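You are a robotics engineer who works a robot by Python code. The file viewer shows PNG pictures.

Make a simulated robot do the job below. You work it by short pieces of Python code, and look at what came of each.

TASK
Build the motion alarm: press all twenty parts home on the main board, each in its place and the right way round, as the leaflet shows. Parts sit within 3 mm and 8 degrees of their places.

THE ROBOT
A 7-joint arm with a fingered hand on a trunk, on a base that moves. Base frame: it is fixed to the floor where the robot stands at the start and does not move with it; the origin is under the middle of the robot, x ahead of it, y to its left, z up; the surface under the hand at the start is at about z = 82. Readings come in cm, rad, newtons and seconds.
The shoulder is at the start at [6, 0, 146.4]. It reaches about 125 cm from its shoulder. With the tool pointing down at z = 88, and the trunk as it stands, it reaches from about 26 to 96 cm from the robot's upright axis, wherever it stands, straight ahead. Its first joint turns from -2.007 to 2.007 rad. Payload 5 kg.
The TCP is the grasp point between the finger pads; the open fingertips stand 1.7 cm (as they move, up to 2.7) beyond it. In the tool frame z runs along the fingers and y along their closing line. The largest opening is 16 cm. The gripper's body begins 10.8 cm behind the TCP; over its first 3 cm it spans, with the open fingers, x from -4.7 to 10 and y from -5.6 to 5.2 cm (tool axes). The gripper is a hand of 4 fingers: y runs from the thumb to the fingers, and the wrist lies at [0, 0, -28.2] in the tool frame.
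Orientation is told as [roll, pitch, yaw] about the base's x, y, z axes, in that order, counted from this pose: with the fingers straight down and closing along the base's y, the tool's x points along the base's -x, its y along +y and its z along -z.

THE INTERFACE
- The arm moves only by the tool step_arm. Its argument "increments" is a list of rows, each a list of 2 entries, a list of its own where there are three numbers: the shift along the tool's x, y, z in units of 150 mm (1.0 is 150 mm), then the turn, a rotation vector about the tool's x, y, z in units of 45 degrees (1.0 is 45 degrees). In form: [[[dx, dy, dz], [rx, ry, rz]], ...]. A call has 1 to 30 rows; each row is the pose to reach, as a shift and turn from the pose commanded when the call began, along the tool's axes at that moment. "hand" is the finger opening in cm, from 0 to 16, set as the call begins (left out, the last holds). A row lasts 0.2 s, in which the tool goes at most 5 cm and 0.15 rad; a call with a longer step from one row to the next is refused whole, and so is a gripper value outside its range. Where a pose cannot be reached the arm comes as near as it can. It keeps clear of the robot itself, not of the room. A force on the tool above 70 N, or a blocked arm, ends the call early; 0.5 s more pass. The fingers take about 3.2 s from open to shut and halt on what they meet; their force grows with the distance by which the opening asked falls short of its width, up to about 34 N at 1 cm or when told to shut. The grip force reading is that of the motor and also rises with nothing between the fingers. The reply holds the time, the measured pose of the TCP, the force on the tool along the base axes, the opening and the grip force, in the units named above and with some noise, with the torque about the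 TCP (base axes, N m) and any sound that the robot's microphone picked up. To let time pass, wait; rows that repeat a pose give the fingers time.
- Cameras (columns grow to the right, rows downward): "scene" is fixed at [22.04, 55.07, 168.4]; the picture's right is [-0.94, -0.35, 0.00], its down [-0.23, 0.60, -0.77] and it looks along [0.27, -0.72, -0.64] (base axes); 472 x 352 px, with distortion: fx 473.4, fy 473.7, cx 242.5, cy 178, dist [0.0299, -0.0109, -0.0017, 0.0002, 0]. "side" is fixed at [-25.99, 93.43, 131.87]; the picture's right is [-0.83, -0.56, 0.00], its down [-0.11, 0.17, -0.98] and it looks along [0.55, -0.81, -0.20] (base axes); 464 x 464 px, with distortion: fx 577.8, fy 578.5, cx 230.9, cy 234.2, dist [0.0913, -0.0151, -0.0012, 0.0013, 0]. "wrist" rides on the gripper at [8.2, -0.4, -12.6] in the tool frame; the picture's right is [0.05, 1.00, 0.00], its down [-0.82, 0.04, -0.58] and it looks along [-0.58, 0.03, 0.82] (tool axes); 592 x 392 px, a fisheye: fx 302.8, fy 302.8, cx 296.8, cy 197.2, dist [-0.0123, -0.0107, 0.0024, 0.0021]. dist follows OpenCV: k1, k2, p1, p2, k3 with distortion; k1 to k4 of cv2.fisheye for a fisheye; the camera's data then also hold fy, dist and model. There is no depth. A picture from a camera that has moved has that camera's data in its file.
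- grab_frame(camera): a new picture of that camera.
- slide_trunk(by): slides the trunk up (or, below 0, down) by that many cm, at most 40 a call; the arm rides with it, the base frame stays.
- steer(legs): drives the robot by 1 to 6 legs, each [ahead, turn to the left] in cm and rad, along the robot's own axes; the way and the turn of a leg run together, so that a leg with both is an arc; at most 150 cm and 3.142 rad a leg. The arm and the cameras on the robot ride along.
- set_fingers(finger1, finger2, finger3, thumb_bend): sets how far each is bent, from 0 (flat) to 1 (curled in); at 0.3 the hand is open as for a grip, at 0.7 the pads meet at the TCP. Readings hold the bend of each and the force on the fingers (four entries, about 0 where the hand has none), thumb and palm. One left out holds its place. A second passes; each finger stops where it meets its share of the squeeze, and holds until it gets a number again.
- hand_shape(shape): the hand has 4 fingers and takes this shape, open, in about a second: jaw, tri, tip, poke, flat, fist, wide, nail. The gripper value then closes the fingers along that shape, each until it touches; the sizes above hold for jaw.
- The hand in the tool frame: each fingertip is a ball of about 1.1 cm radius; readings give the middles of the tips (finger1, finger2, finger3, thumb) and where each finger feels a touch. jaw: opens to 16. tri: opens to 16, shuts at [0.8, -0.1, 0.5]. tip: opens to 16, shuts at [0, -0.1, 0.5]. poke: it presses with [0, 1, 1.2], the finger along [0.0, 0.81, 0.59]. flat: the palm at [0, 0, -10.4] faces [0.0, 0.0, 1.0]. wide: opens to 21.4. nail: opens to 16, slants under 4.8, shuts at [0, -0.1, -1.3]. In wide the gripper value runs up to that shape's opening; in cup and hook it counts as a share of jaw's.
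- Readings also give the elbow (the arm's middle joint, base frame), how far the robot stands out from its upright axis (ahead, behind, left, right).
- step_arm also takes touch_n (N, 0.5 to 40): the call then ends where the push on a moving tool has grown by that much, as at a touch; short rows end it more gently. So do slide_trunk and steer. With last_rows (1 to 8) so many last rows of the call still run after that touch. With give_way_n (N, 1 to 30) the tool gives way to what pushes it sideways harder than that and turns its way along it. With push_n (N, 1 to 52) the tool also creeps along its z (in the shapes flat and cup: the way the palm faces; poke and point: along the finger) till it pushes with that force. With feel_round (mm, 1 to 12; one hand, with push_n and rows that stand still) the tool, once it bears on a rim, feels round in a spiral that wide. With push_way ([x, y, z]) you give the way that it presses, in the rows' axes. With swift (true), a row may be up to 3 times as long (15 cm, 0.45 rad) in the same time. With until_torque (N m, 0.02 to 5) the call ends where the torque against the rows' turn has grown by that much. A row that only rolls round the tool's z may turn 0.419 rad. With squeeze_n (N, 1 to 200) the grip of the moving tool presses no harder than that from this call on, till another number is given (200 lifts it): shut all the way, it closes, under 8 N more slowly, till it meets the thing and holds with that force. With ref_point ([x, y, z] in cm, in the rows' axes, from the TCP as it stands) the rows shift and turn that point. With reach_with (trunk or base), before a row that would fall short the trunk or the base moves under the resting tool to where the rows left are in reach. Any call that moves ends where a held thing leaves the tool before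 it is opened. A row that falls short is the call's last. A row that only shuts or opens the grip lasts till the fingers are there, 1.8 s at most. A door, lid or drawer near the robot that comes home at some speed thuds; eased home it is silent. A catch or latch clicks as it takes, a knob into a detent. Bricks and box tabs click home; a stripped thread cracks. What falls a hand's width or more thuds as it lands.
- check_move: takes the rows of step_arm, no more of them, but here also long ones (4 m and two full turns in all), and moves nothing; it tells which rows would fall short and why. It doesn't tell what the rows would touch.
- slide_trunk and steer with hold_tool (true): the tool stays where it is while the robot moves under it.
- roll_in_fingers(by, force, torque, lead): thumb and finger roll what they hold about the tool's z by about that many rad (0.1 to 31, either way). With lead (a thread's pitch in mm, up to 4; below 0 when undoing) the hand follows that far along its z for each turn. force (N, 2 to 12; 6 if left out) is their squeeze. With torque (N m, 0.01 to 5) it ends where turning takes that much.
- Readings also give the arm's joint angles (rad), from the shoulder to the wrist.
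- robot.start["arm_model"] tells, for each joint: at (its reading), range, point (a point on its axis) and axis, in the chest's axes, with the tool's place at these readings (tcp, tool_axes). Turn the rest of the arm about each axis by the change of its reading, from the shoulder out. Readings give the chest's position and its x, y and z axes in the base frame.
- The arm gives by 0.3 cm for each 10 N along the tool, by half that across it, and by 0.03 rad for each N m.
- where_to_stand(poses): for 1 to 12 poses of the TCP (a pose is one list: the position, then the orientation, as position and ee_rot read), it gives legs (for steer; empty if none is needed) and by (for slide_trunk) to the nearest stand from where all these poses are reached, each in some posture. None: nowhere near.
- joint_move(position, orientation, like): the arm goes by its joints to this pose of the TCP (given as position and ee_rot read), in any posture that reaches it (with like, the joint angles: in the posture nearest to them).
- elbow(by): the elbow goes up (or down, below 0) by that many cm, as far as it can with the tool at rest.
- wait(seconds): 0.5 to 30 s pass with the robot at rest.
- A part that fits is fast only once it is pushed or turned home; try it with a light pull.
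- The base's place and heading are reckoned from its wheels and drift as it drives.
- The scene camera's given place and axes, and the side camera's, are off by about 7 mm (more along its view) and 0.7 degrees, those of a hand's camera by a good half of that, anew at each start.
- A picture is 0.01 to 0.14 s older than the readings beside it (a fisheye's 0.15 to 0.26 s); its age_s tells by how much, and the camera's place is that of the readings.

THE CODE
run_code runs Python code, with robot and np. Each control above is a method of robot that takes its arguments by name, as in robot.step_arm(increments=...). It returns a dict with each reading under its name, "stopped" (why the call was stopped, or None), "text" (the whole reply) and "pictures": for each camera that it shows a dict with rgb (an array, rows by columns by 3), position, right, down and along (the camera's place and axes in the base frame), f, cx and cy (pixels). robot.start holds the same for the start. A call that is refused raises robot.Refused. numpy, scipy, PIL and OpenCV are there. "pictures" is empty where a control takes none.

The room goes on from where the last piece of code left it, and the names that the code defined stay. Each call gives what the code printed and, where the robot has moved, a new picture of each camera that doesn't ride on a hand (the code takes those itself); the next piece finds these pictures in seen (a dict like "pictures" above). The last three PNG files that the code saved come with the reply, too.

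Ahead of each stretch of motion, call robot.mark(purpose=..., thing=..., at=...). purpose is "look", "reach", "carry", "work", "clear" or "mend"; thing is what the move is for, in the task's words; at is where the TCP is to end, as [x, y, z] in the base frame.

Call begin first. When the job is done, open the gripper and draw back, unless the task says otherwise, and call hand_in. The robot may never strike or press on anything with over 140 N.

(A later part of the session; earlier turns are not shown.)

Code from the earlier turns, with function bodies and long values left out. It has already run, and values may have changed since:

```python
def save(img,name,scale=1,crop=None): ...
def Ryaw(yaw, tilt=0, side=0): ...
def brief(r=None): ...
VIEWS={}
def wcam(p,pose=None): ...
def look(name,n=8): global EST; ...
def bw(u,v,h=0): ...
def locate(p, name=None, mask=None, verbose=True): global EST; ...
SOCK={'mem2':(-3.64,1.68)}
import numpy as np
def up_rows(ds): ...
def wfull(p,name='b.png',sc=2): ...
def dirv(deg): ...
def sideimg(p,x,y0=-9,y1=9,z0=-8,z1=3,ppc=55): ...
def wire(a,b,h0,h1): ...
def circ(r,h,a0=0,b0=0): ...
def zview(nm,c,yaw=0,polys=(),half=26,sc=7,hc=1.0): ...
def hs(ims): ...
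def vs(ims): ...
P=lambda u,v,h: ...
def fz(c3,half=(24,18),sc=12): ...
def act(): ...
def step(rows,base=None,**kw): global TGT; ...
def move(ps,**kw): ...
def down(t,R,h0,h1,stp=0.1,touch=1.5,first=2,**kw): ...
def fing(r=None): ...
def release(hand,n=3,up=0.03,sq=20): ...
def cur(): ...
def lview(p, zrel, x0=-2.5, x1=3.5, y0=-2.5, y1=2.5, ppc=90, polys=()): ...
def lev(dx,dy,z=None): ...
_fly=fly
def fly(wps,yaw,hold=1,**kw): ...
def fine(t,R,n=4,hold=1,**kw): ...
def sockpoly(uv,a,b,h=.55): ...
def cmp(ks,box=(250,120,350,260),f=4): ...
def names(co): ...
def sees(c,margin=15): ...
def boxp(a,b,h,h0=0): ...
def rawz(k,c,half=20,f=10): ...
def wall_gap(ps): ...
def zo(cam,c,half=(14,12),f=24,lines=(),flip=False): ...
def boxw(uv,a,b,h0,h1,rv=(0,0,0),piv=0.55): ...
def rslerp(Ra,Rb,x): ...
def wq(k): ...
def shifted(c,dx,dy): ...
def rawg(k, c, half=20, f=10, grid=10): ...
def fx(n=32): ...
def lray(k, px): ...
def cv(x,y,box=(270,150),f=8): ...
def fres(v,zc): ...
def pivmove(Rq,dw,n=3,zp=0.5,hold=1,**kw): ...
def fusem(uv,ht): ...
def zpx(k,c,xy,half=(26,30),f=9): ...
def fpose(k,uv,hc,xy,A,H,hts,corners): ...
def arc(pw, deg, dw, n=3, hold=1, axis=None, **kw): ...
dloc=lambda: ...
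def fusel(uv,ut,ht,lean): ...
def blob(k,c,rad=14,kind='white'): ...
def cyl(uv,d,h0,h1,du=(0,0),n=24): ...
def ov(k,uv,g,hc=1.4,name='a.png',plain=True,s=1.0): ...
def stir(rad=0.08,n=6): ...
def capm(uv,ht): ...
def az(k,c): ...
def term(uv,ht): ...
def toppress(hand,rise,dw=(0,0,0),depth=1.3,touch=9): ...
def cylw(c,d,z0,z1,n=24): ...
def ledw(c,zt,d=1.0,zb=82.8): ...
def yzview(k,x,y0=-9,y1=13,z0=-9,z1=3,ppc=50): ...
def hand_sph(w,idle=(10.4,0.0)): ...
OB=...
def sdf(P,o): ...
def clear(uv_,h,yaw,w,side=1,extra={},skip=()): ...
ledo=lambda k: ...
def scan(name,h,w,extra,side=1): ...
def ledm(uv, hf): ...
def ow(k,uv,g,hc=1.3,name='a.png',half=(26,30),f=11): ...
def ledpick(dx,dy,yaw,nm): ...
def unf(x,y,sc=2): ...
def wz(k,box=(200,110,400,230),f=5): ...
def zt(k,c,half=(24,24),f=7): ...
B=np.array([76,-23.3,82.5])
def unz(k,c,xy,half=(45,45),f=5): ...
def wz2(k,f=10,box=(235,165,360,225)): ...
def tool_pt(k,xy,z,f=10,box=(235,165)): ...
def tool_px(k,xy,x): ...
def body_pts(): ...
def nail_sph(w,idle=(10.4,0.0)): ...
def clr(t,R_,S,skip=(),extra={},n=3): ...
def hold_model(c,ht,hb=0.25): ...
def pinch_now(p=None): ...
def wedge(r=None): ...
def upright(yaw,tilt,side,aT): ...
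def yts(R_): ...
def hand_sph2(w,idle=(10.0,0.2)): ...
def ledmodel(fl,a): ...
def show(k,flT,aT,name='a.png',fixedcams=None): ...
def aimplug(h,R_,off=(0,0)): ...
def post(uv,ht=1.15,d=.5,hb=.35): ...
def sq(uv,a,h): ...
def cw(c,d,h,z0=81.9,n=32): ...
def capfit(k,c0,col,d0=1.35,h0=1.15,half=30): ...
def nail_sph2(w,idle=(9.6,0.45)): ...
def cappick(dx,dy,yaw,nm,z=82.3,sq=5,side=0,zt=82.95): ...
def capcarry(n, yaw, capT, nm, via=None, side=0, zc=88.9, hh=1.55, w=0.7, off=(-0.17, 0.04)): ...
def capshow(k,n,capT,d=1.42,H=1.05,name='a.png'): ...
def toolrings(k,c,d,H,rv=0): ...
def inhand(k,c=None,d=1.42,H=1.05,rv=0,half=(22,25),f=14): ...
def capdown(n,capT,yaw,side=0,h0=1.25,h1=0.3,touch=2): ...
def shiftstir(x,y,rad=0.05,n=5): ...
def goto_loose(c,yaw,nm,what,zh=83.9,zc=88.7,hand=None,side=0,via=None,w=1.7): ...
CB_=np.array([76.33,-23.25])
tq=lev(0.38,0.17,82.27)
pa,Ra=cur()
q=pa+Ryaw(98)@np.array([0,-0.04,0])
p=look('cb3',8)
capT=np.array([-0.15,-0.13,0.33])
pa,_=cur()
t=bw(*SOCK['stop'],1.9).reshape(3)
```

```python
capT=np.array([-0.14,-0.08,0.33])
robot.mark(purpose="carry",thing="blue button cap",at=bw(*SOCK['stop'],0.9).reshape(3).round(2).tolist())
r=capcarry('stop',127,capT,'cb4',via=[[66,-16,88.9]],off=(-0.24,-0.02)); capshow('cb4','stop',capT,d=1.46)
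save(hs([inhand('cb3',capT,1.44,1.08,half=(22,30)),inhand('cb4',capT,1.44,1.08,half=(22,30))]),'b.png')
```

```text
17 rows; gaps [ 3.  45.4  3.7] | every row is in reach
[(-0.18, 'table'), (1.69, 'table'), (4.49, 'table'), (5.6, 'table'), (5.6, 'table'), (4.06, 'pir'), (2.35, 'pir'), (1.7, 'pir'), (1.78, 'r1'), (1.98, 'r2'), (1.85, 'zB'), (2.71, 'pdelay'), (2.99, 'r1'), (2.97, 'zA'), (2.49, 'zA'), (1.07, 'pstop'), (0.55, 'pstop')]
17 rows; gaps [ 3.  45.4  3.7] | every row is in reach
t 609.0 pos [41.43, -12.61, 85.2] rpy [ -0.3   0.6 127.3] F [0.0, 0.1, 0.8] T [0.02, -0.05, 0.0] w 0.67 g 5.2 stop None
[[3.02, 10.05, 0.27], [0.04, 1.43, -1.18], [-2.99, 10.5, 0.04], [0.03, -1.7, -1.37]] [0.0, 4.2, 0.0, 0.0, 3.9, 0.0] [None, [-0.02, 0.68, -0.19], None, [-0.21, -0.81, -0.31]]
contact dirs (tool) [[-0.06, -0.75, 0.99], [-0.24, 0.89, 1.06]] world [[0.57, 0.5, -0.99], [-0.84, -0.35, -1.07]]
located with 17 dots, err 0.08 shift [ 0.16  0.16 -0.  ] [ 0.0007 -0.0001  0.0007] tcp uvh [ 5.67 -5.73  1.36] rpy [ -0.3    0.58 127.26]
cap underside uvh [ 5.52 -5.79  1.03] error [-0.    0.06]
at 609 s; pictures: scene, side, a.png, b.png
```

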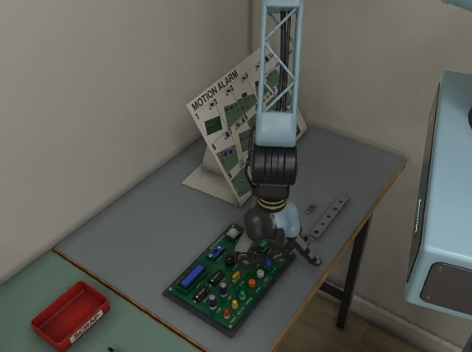

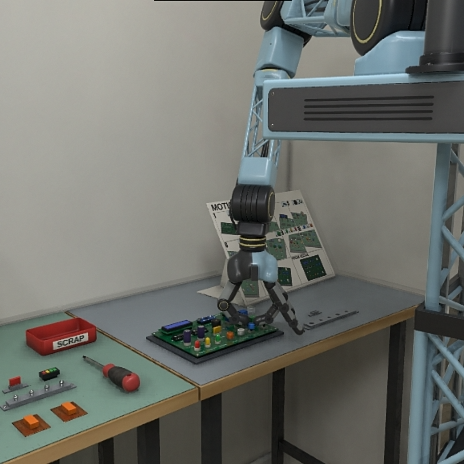

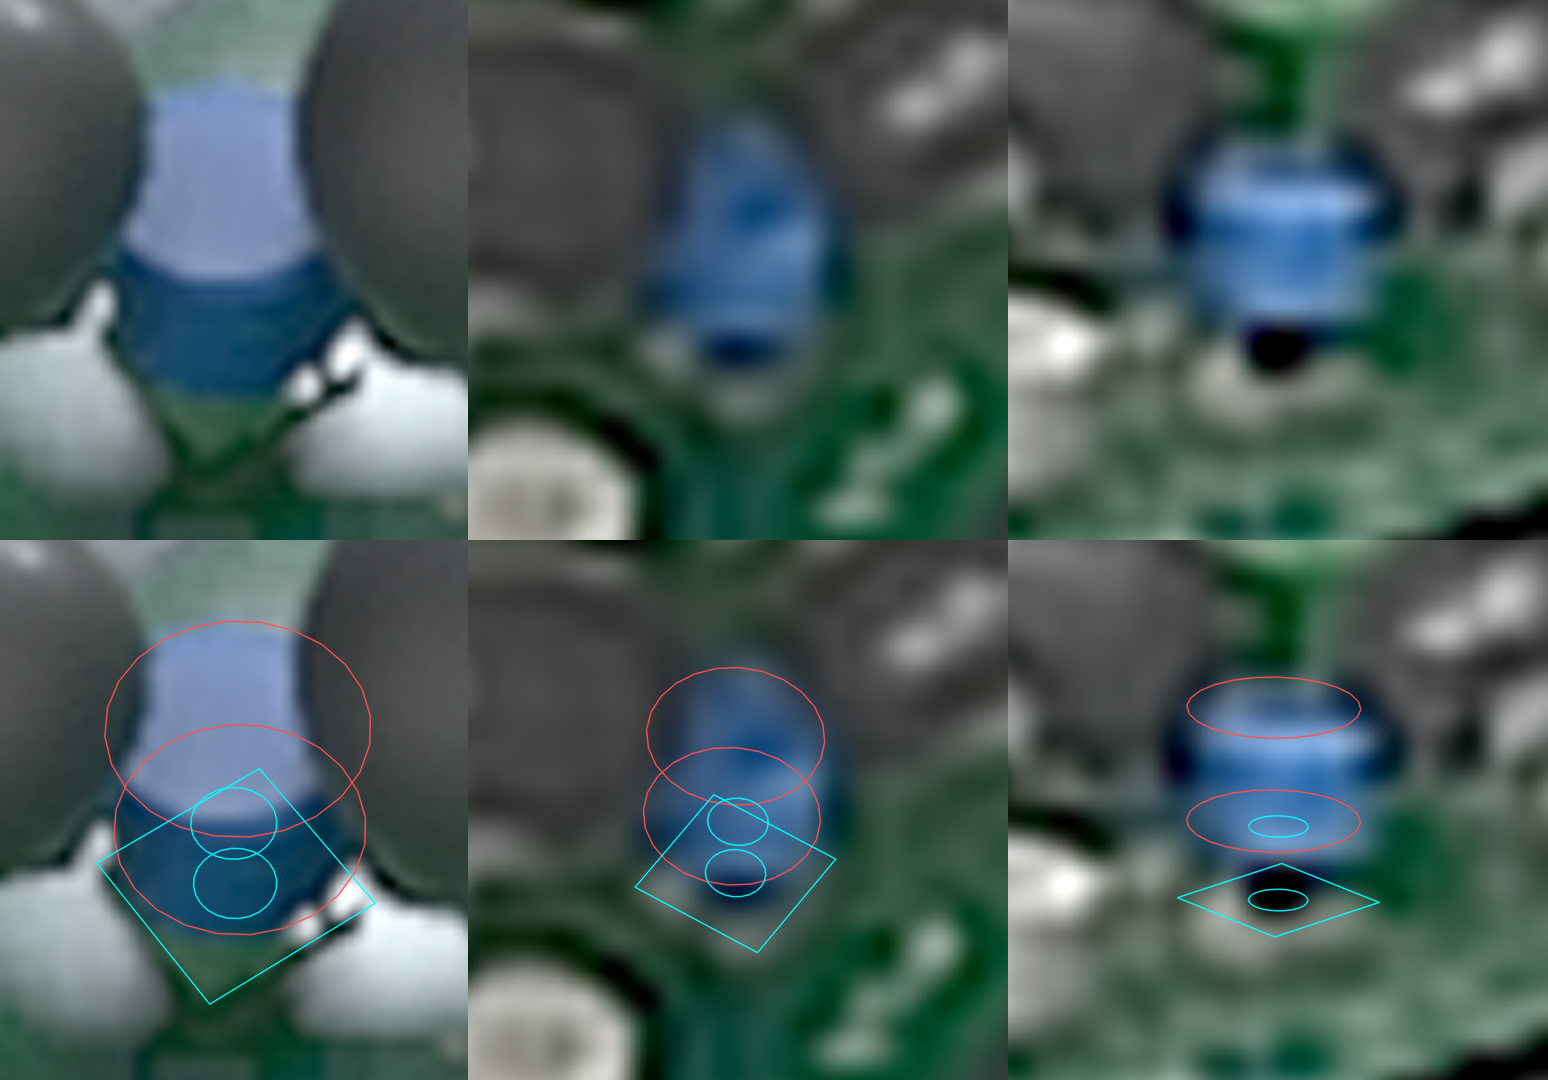

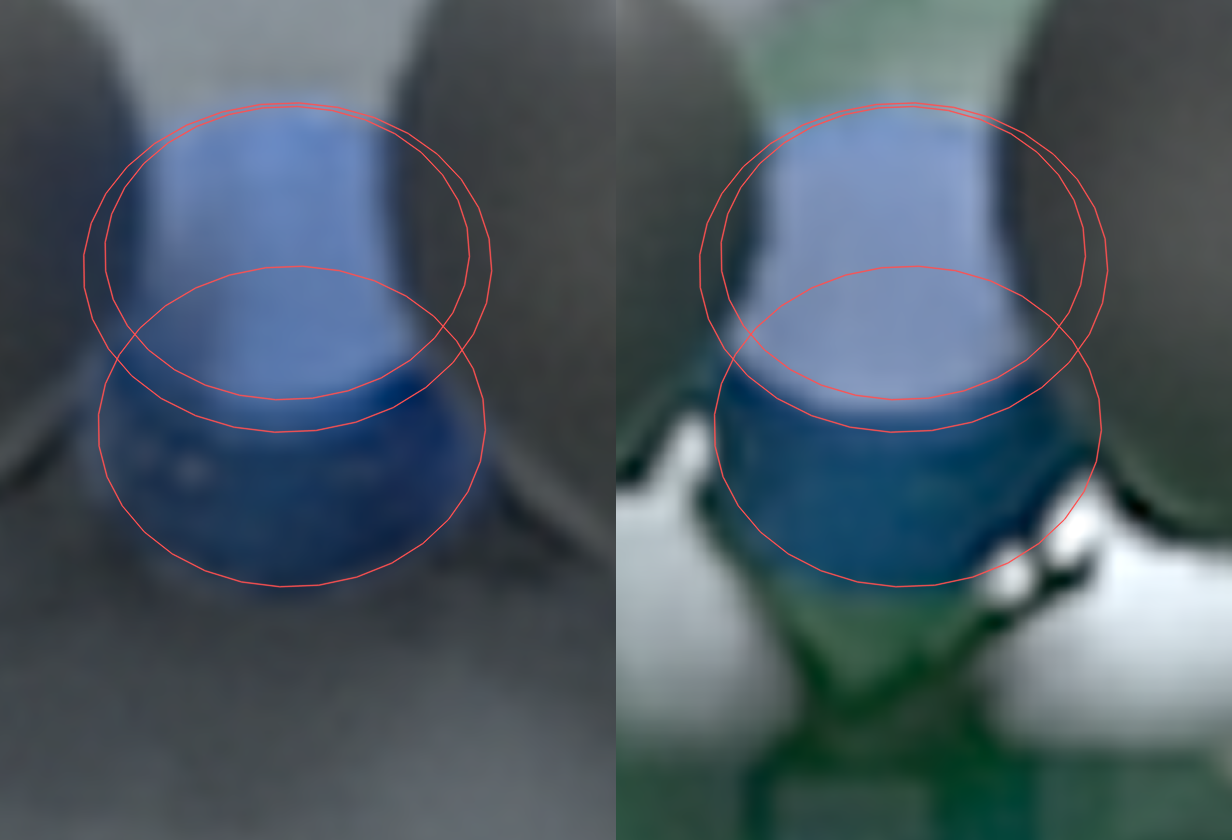

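```python
capT=np.array([-0.17,-0.05,0.42])
robot.mark(purpose="work",thing="blue button cap",at=bw(*SOCK['stop'],0.6).reshape(3).round(2).tolist())
t,R_=act(); print(clr(t-[0,0,.85],R_,nail_sph2(.85),skip=('pstop','bstop','pcb')))
r=capdown('stop',capT,127.2,h0=0.88,h1=0.4,touch=2.5)
p=look('cb5',6); locate(p); capshow('cb5','stop',capT,d=1.46)
save(hs([inhand('cb4',capT,1.44,1.08,half=(22,30)),inhand('cb5',capT,1.44,1.08,half=(22,30))]),'b.png')
```

```text
[(0.32, 'ctest', [0.0, -2.3, -1.6]), (0.35, 'zA', [0.0, -2.8, -1.8]), (0.84, 'table', [-3.0, 9.6, 0.4])]
shift [-0.01  0.01]
t 610.4 pos [41.46, -12.49, 84.91] rpy [-5.000e-01  1.000e-01  1.272e+02] F [-1.4, -1.0, -0.8] T [-0.01, -0.01, 0.02] w 0.63 g 4.6 stop stopped in row 4: the force on the tool changed by as much as was asked; the commanded pose now lies on the row's line, as far along as the tool got
[0.0, 4.6, 0.1, 0.0, 3.5, 0.1] [None, [-0.07, 0.66, -0.28], None, [-0.35, -0.82, -0.21]]
located with 17 dots, err 0.09 shift [ 0.22  0.08 -0.06] [0.0002 0.0006 0.0009] tcp uvh [ 5.67 -5.67  1.15] rpy [-4.1000e-01  6.0000e-02  1.2725e+02]
cap underside uvh [ 5.52 -5.78  0.73] error [0.   0.07]
at 610 s; pictures: scene, side, a.png, b.png
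```

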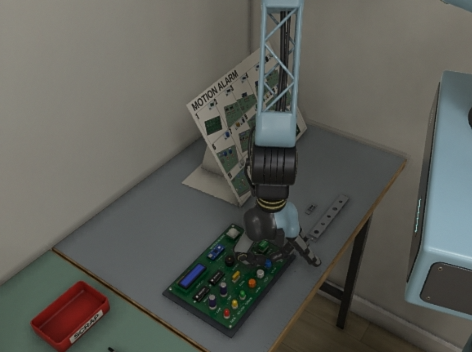

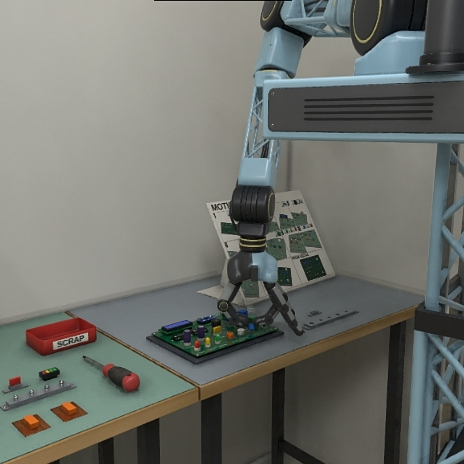

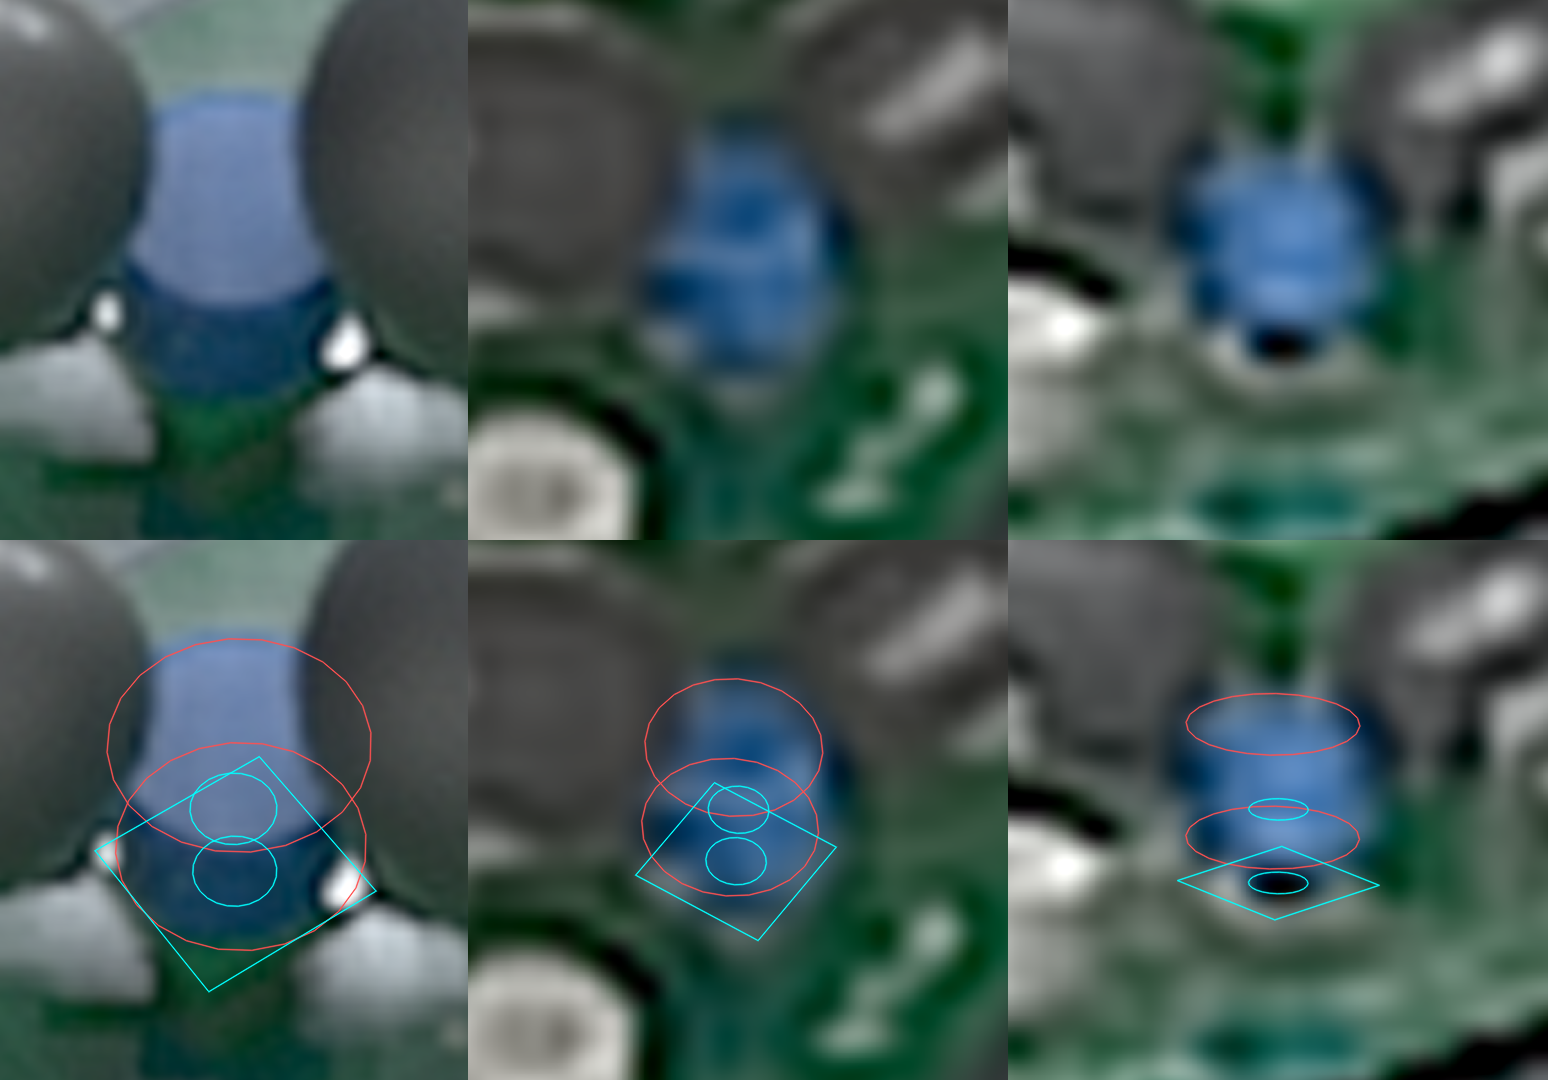

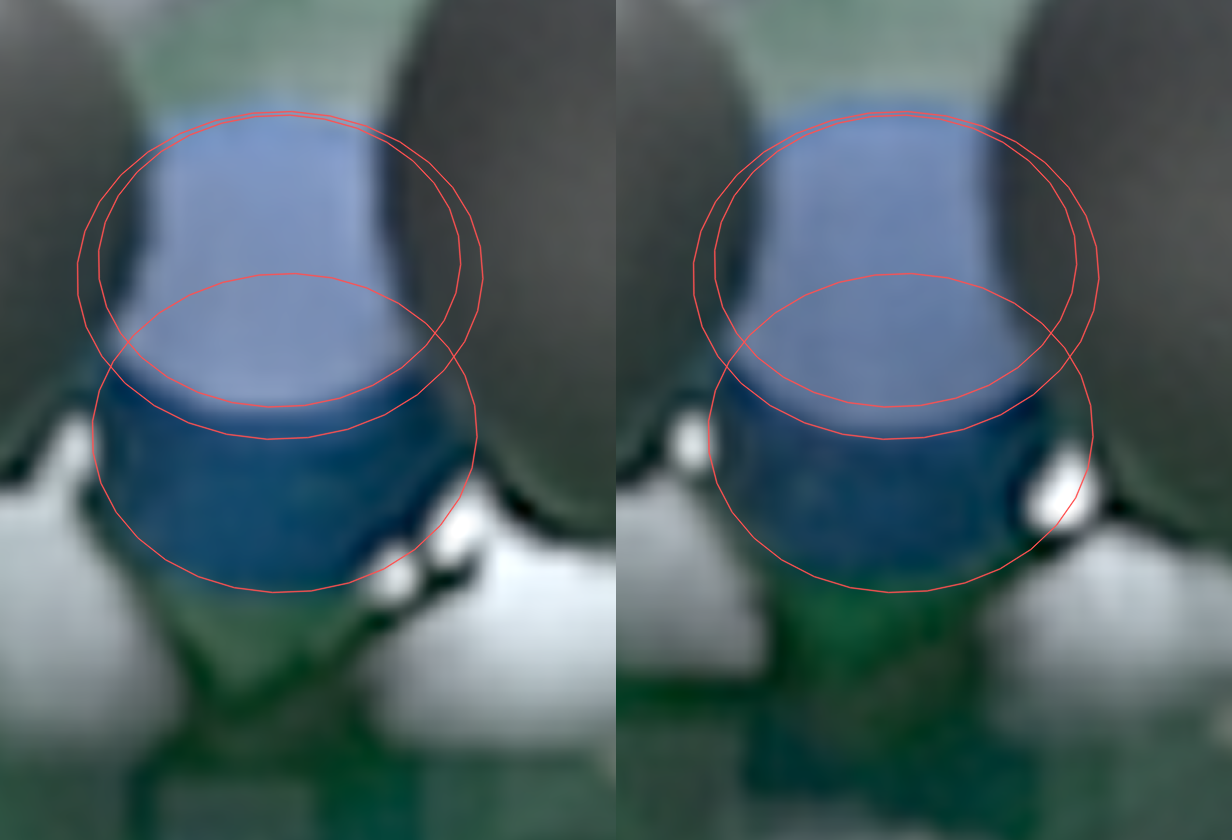

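```python
r=step(shiftstir(-0.08,0.05,rad=0.04,n=4),hand=0,squeeze_n=7,push_n=9); brief(); fing()
p=look('cb6',6); locate(p); capshow('cb6','stop',capT,d=1.46)
```

```text
>>> heard: snap
t 612.2 pos [41.35, -12.43, 84.51] rpy [-5.000e-01  1.000e-01  1.272e+02] F [-1.5, -0.3, 5.9] T [-0.01, -0.01, 0.01] w 0.71 g 5.3 stop None
[[3.0, 10.38, 0.0], [-0.02, 1.35, -1.39], [-2.98, 10.61, -0.05], [-0.04, -1.64, -1.57]] [0.0, 7.8, 0.0, 0.1, 5.6, 0.0] [None, [-0.05, 0.68, -0.53], None, [-0.16, -0.66, -0.4]]
located with 16 dots, err 0.11 shift [ 0.2   0.1  -0.04] [-0.0003 -0.0008  0.0015] tcp uvh [ 5.6  -5.74  0.67] rpy [-5.1000e-01  1.2000e-01  1.2723e+02]
cap underside uvh [ 5.45 -5.84  0.25] error [-0.07  0.01]
at 612 s; pictures: scene, side, a.png
```

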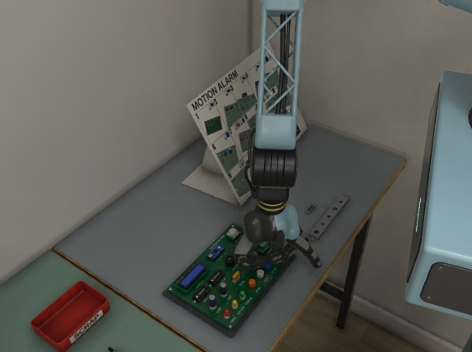

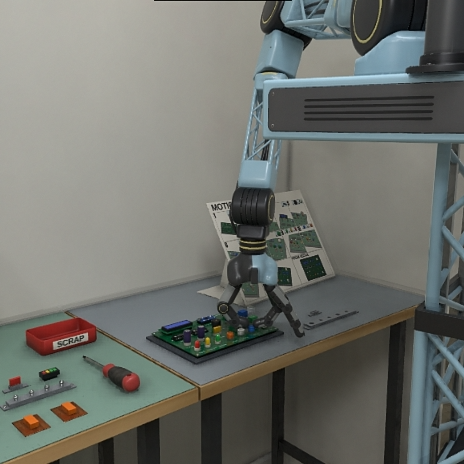

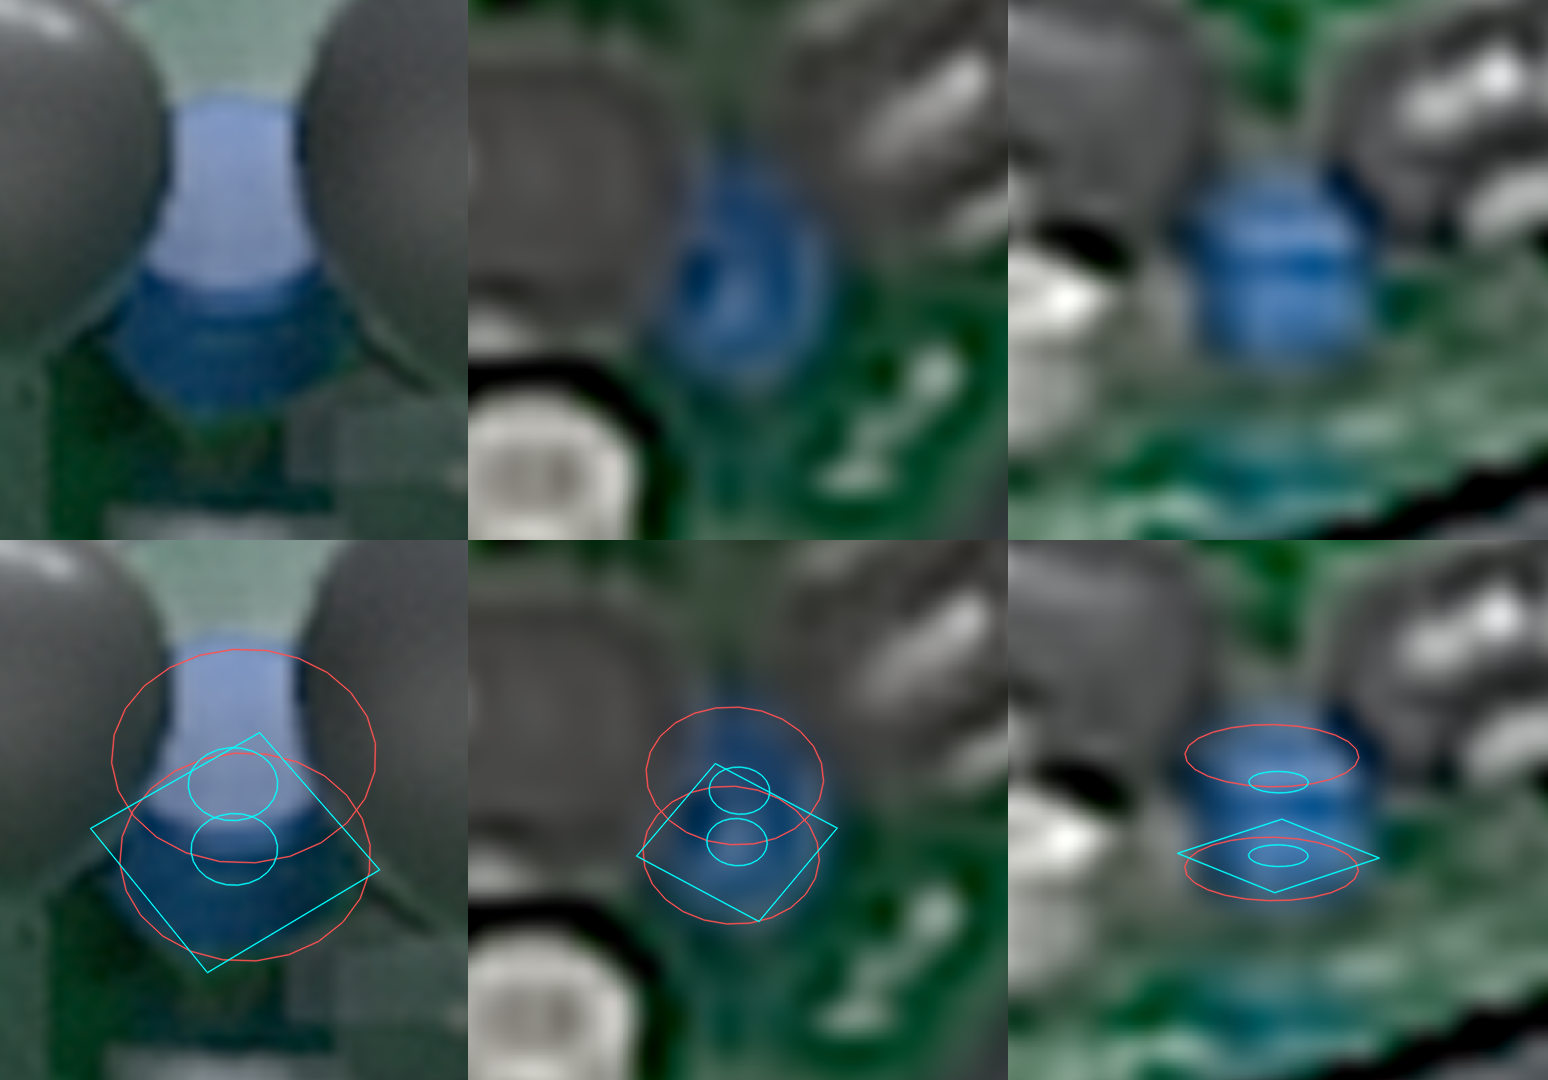

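```python
OB['cstop']=('c',*SOCK['stop'],.73,1.45)
n='delay'
ks=('cw3','cw4','cb4','cb5')
save(vs([hs([zo(wcam(VIEWS[k]),bw(*SOCK[n],.6).reshape(3),(24,24),7,lines=L,flip=True) for k in ks]) for L in((),[cyl(SOCK[n],.5,.35,1.0)[:2],[sq(SOCK[n],.6,.35)]])]),'a.png')
KC=np.array([50.9,-27.3])
ks=('cw1','s3','p8','gl0')
save(vs([hs([zo(wcam(VIEWS[k]),np.r_[KC,82.7],(32,32),5,lines=L,flip=True) for k in ks]) for L in((),[cw(KC,2.0,1.5)])]),'b.png')
save(hs([wz('gl8',(500,60,592,200),5),wz('gl8',(500,230,592,370),5),wz('co1',(470,240,562,380),5)]),'c.png')
```

```text
at 612 s; pictures: a.png, b.png, c.png
```

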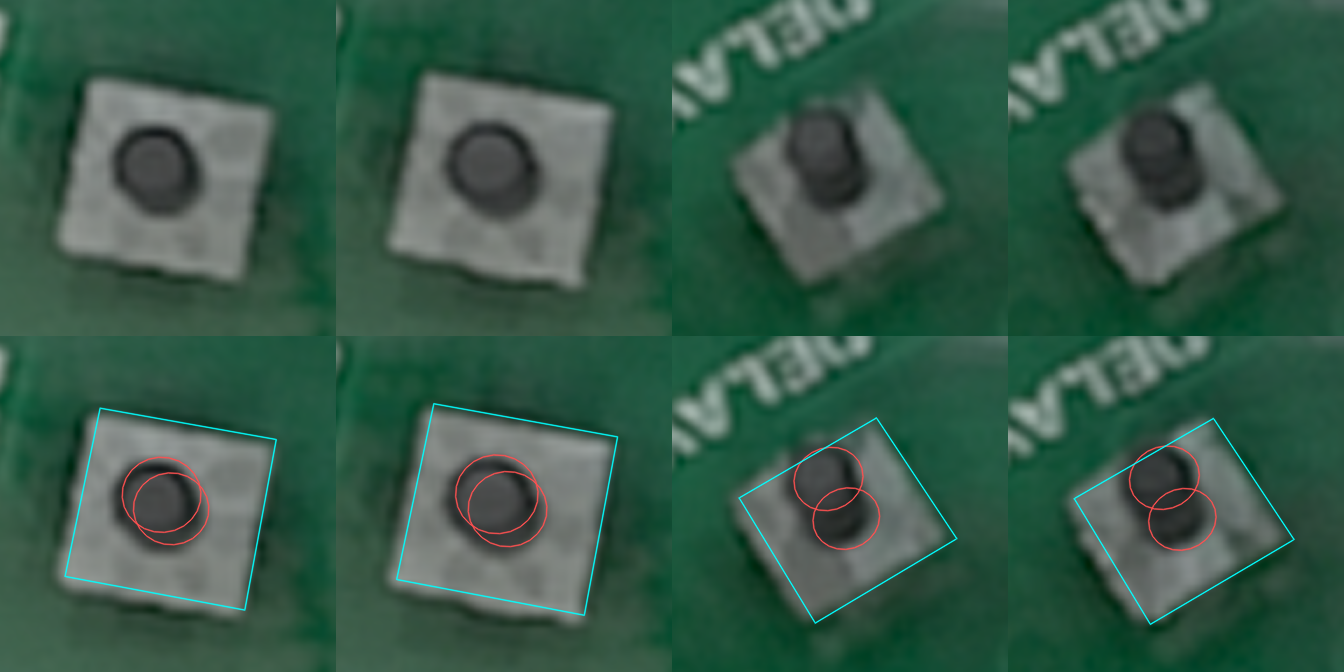

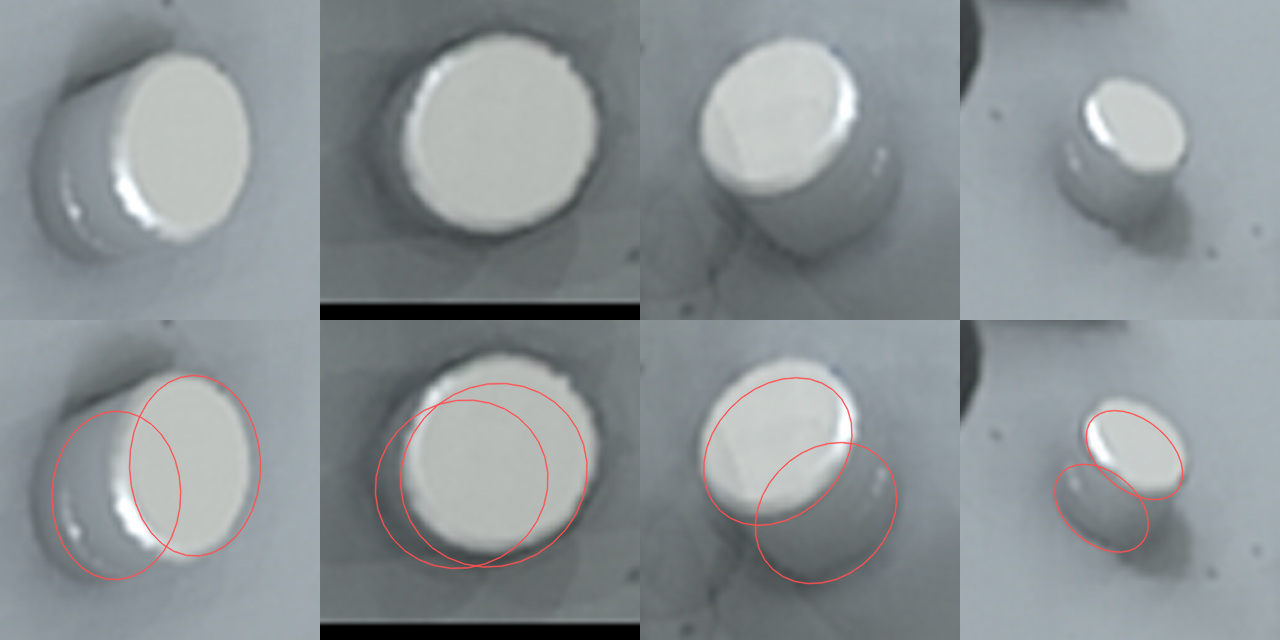

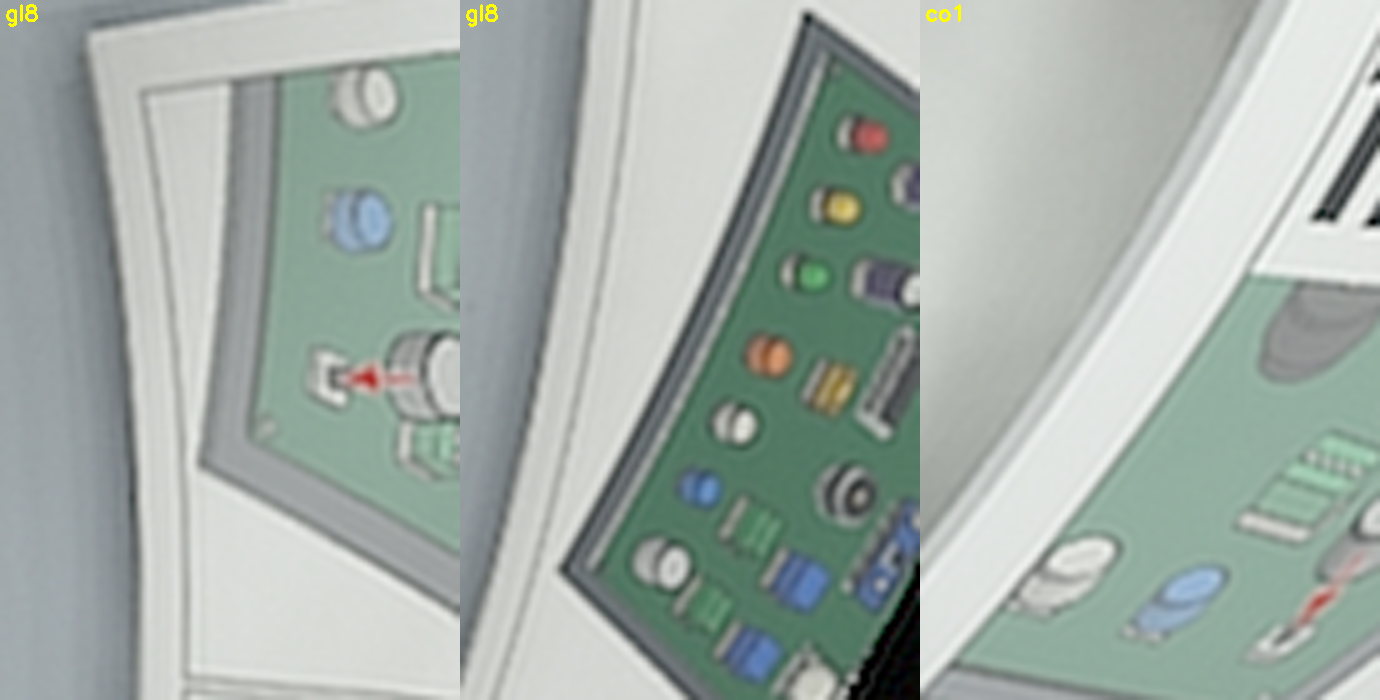

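```python
SOCK['delay']=(9.49,-5.89); OB['pdelay']=('c',*SOCK['delay'],.25,1.0); OB['bdelay']=('b',*SOCK['delay'],.6,.6,.35)
robot.mark(purpose="clear",thing="blue button cap",at=[41.4,-12.4,87.5])
r=step(up_rows([0.2,0.35,0.45]),hand=1.6,squeeze_n=20); brief(); fing()
res=[]
for yaw in list(range(10,45,5))+list(range(105,156,5)):
    R_=Ryaw(yaw); t=bw(*SOCK['delay'],.35).reshape(3)-R_@[0,-.12,.7]
    a=clr(t,R_,nail_sph2(1.45),skip=('pdelay','bdelay'),n=1)[0]; b=clr(t+[0,0,.15],R_,nail_sph2(2.3),skip=('pdelay','bdelay'),n=1)[0]
    print(yaw,a[:2],b[:2])
KC=np.array([50.92,-27.2])
for yaw in(100,115,127,135):
    t=np.r_[KC,82.75]; print(yaw,clr(t,Ryaw(yaw),nail_sph2(2.6,(12.4,-1.4)),skip=('table',),n=2),clr(t,Ryaw(yaw),nail_sph2(1.4),skip=('table',),n=1),wall_gap([(t+[0,0,d],Ryaw(yaw)) for d in(0,2,4)]))
```

```text
t 613.3 pos [41.52, -12.27, 84.53] rpy [-5.000e-01  1.000e-01  1.272e+02] F [1.8, 1.6, -2.2] T [0.01, -0.02, -0.06] w 1.15 g 0.1 stop None
[[3.04, 10.43, -0.11], [0.03, 1.45, -1.19], [-2.98, 10.61, -0.05], [-0.05, -1.88, -1.38]] [0.0, 8.3, 0.0, 0.1, 0.1, 0.1] [None, [-0.21, 0.87, -0.33], None, None]
10 (-0.4, 'pcb') (-0.38, 'carm')
15 (-0.4, 'pcb') (-0.25, 'pcb')
20 (-0.27, 'pcb') (-0.15, 'pcb')
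25 (0.39, 'pcb') (0.46, 'pcb')
30 (0.51, 'zB') (0.5, 'zB')
35 (0.31, 'zB') (0.31, 'zB')
40 (0.12, 'zB') (0.12, 'zB')
105 (-0.08, 'zB') (-0.09, 'zB')
110 (0.08, 'zB') (0.08, 'zB')
115 (0.17, 'zA') (0.18, 'zA')
120 (0.11, 'zA') (0.12, 'zA')
125 (0.14, 'zA') (0.15, 'zA')
130 (0.18, 'zA') (0.27, 'zA')
135 (0.16, 'zA') (0.3, 'zA')
140 (0.21, 'zA') (0.3, 'zA')
145 (0.36, 'cstop') (0.36, 'cstop')
150 (0.26, 'cstop') (0.26, 'cstop')
155 (0.2, 'cstop') (0.2, 'cstop')
100 [(2.02, 'rail', [-3.0, 12.4, -1.4]), (2.31, 'plate', [-1.2, -4.5, -1.2])] [(2.26, 'plate', [-1.2, -4.3, -1.1])] [26.5 36.4  3.3]
115 [(1.28, 'plate', [-1.2, -4.9, -1.1]), (2.13, 'pcb', [-1.2, -4.9, -1.1])] [(1.34, 'plate', [-1.2, -4.7, -1.2])] [25.4 34.9  3.3]
127 [(0.91, 'plate', [-1.2, -4.9, -1.1]), (1.08, 'pcb', [-1.2, -5.3, -1.2])] [(1.01, 'plate', [-1.2, -4.7, -1.2])] [24.2 33.5  2.1]
135 [(0.44, 'pcb', [-1.2, -5.3, -1.2]), (0.89, 'plate', [-1.2, -4.9, -1.1])] [(0.67, 'pcb', [-1.2, -5.1, -1.4])] [23.5 32.8  1.4]
at 613 s; pictures: scene, side
```

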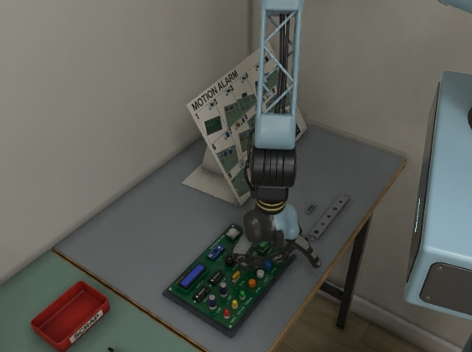

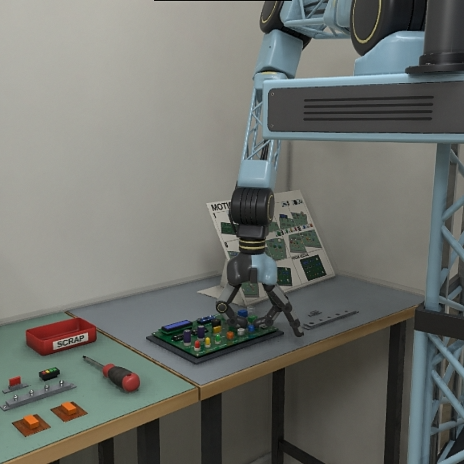

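```python
p=look('cb7',8); locate(p); t,R_=act()
print(clr(t-[0,0,.1],R_,nail_sph2(2.4),skip=('pstop','bstop','pcb','cstop')),clr(t-[0,0,.1],R_,nail_sph2(3.0),skip=('pstop','bstop','pcb','cstop')))
save(hs([inhand(k,half=(30,28),f=11) for k in('cb6','cb7')]),'a.png')
sc,sd=fx(32); c=bw(*SOCK['stop'],1.0).reshape(3); save(hs([zo(sc,c,f=22),zo(sd,c,f=22)]),'b.png')
```

```text
located with 17 dots, err 0.08 shift [ 0.23  0.1  -0.1 ] [ 0.0011 -0.0015  0.0012] tcp uvh [ 5.51 -5.64  0.72] rpy [-5.5000e-01  1.1000e-01  1.2727e+02]
[(0.28, 'ctest', [0.0, -2.6, -1.4]), (0.33, 'zA', [0.0, -2.6, -1.4]), (0.68, 'btest', [-0.8, -1.8, -0.0])] [(0.33, 'ctest', [0.0, -2.9, -1.4]), (0.33, 'zA', [0.0, -2.9, -1.4]), (0.53, 'btest', [-0.8, -2.1, -0.0])]
at 614 s; pictures: a.png, b.png
```

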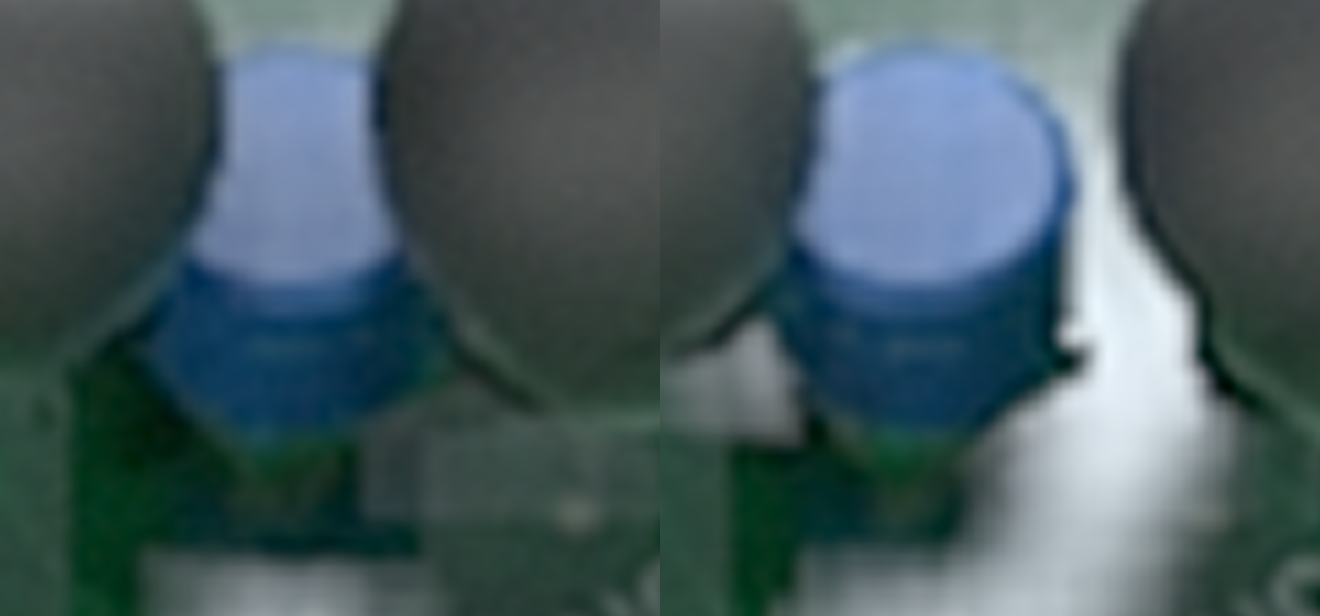

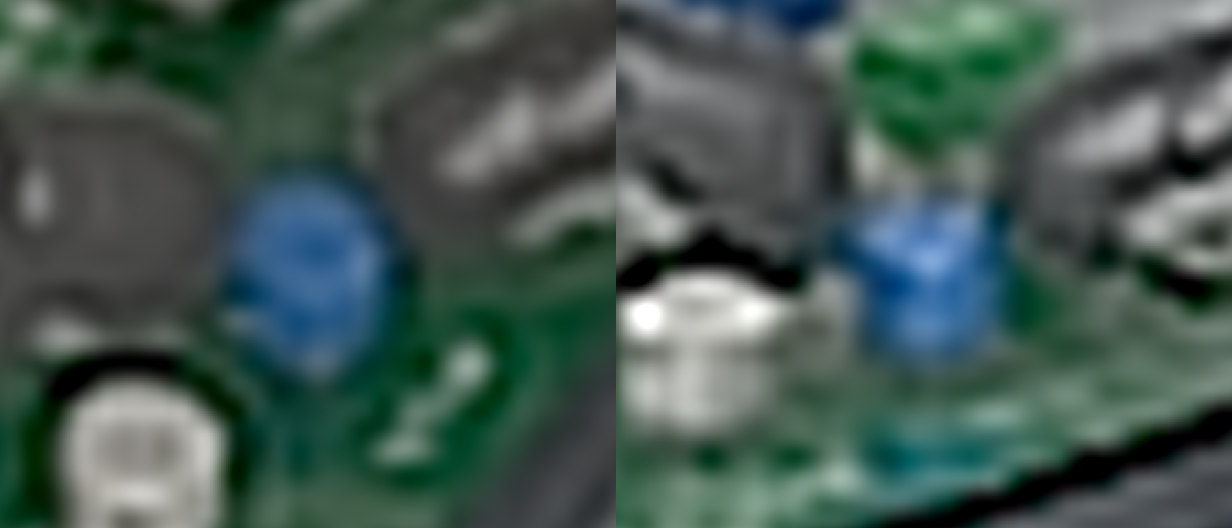

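```python
robot.mark(purpose="mend",thing="blue button cap",at=[41.4,-12.4,84.4])
pa,Ra=act(); TGT=None
q=pa+[0,0,-0.13]+Ryaw(127.2)@np.array([0,0.08,0])
r=move([(q,Ra)]*3,hand=2.6,squeeze_n=20); fing(); print(r['text'][-200:])
```

```text
t 614.6 pos [41.4, -12.48, 84.55] rpy [-5.000e-01  1.000e-01  1.272e+02] F [-0.5, -0.9, -0.9] T [0.01, 0.0, 0.01] w 2.52 g 0.1 stop None
[[3.0, 12.2, -1.27], [0.01, 2.29, -1.16], [-3.06, 12.27, -1.37], [0.02, -2.59, -1.38]] [0.0, 0.0, 0.1, 0.0, 0.1, 0.1] None
6.3]
robot x, y, heading: [0.03, -0.16, 0.001]
stands out: [52.6, 31.0, 35.0, 41.4]
chest position: [-0.01, -0.06, 147.16]
chest axes: [[1.0, 0.0, -0.0001], [0.0, 1.0, 0.0001], [0.0001, -0.0001, 1.0]]
at 615 s; pictures: scene, side
```

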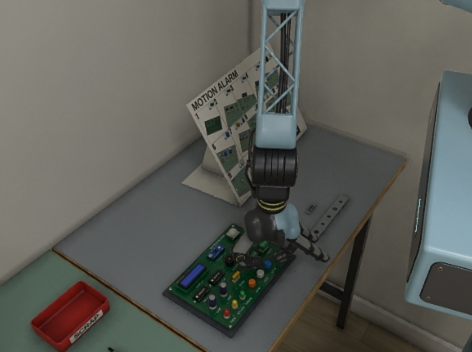

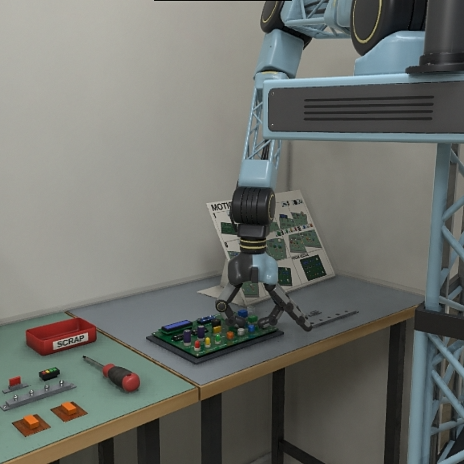

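```python
p=look('cb8',8); locate(p)
ov('cb8',SOCK['stop'],[cyl(SOCK['stop'],1.44,.35,1.38)],hc=0.9)
for yaw in(65,75,85,95):
    t=np.r_[KC,82.75]; print(yaw,clr(t,Ryaw(yaw),nail_sph2(2.6,(12.4,-1.4)),skip=('table',),n=2),clr(t,Ryaw(yaw),nail_sph2(1.4),skip=('table',),n=1),wall_gap([(t+[0,0,d],Ryaw(yaw)) for d in(0,2,4)]))
```

```text
located with 17 dots, err 0.12 shift [0.19 0.14 0.  ] [ 0.0004 -0.0009  0.0002] tcp uvh [ 5.67 -5.8   0.81] rpy [-4.8000e-01  1.1000e-01  1.2722e+02]
65 [(-0.42, 'pcb', [-3.0, 12.4, -1.4]), (0.29, 'plate', [-3.0, 12.4, -1.4])] [(-0.97, 'plate', [-3.0, 9.7, -0.1])] [26.1 35.6  0.2]
75 [(1.07, 'plate', [-3.0, 12.4, -1.4]), (1.55, 'pcb', [-3.0, 12.4, -1.4])] [(0.65, 'plate', [-3.0, 9.7, -0.1])] [26.  35.5  1. ]
85 [(2.75, 'rail', [3.0, 12.4, -1.4]), (3.03, 'plate', [-3.0, 12.4, -1.4])] [(2.36, 'plate', [-3.0, 9.6, 0.4])] [26.1 35.7  1.9]
95 [(2.03, 'rail', [-3.0, 12.4, -1.4]), (2.68, 'plate', [-1.2, -4.5, -1.2])] [(2.61, 'plate', [-1.2, -3.9, -1.2])] [26.3 36.1  2.8]
at 615 s; pictures: a.png
```

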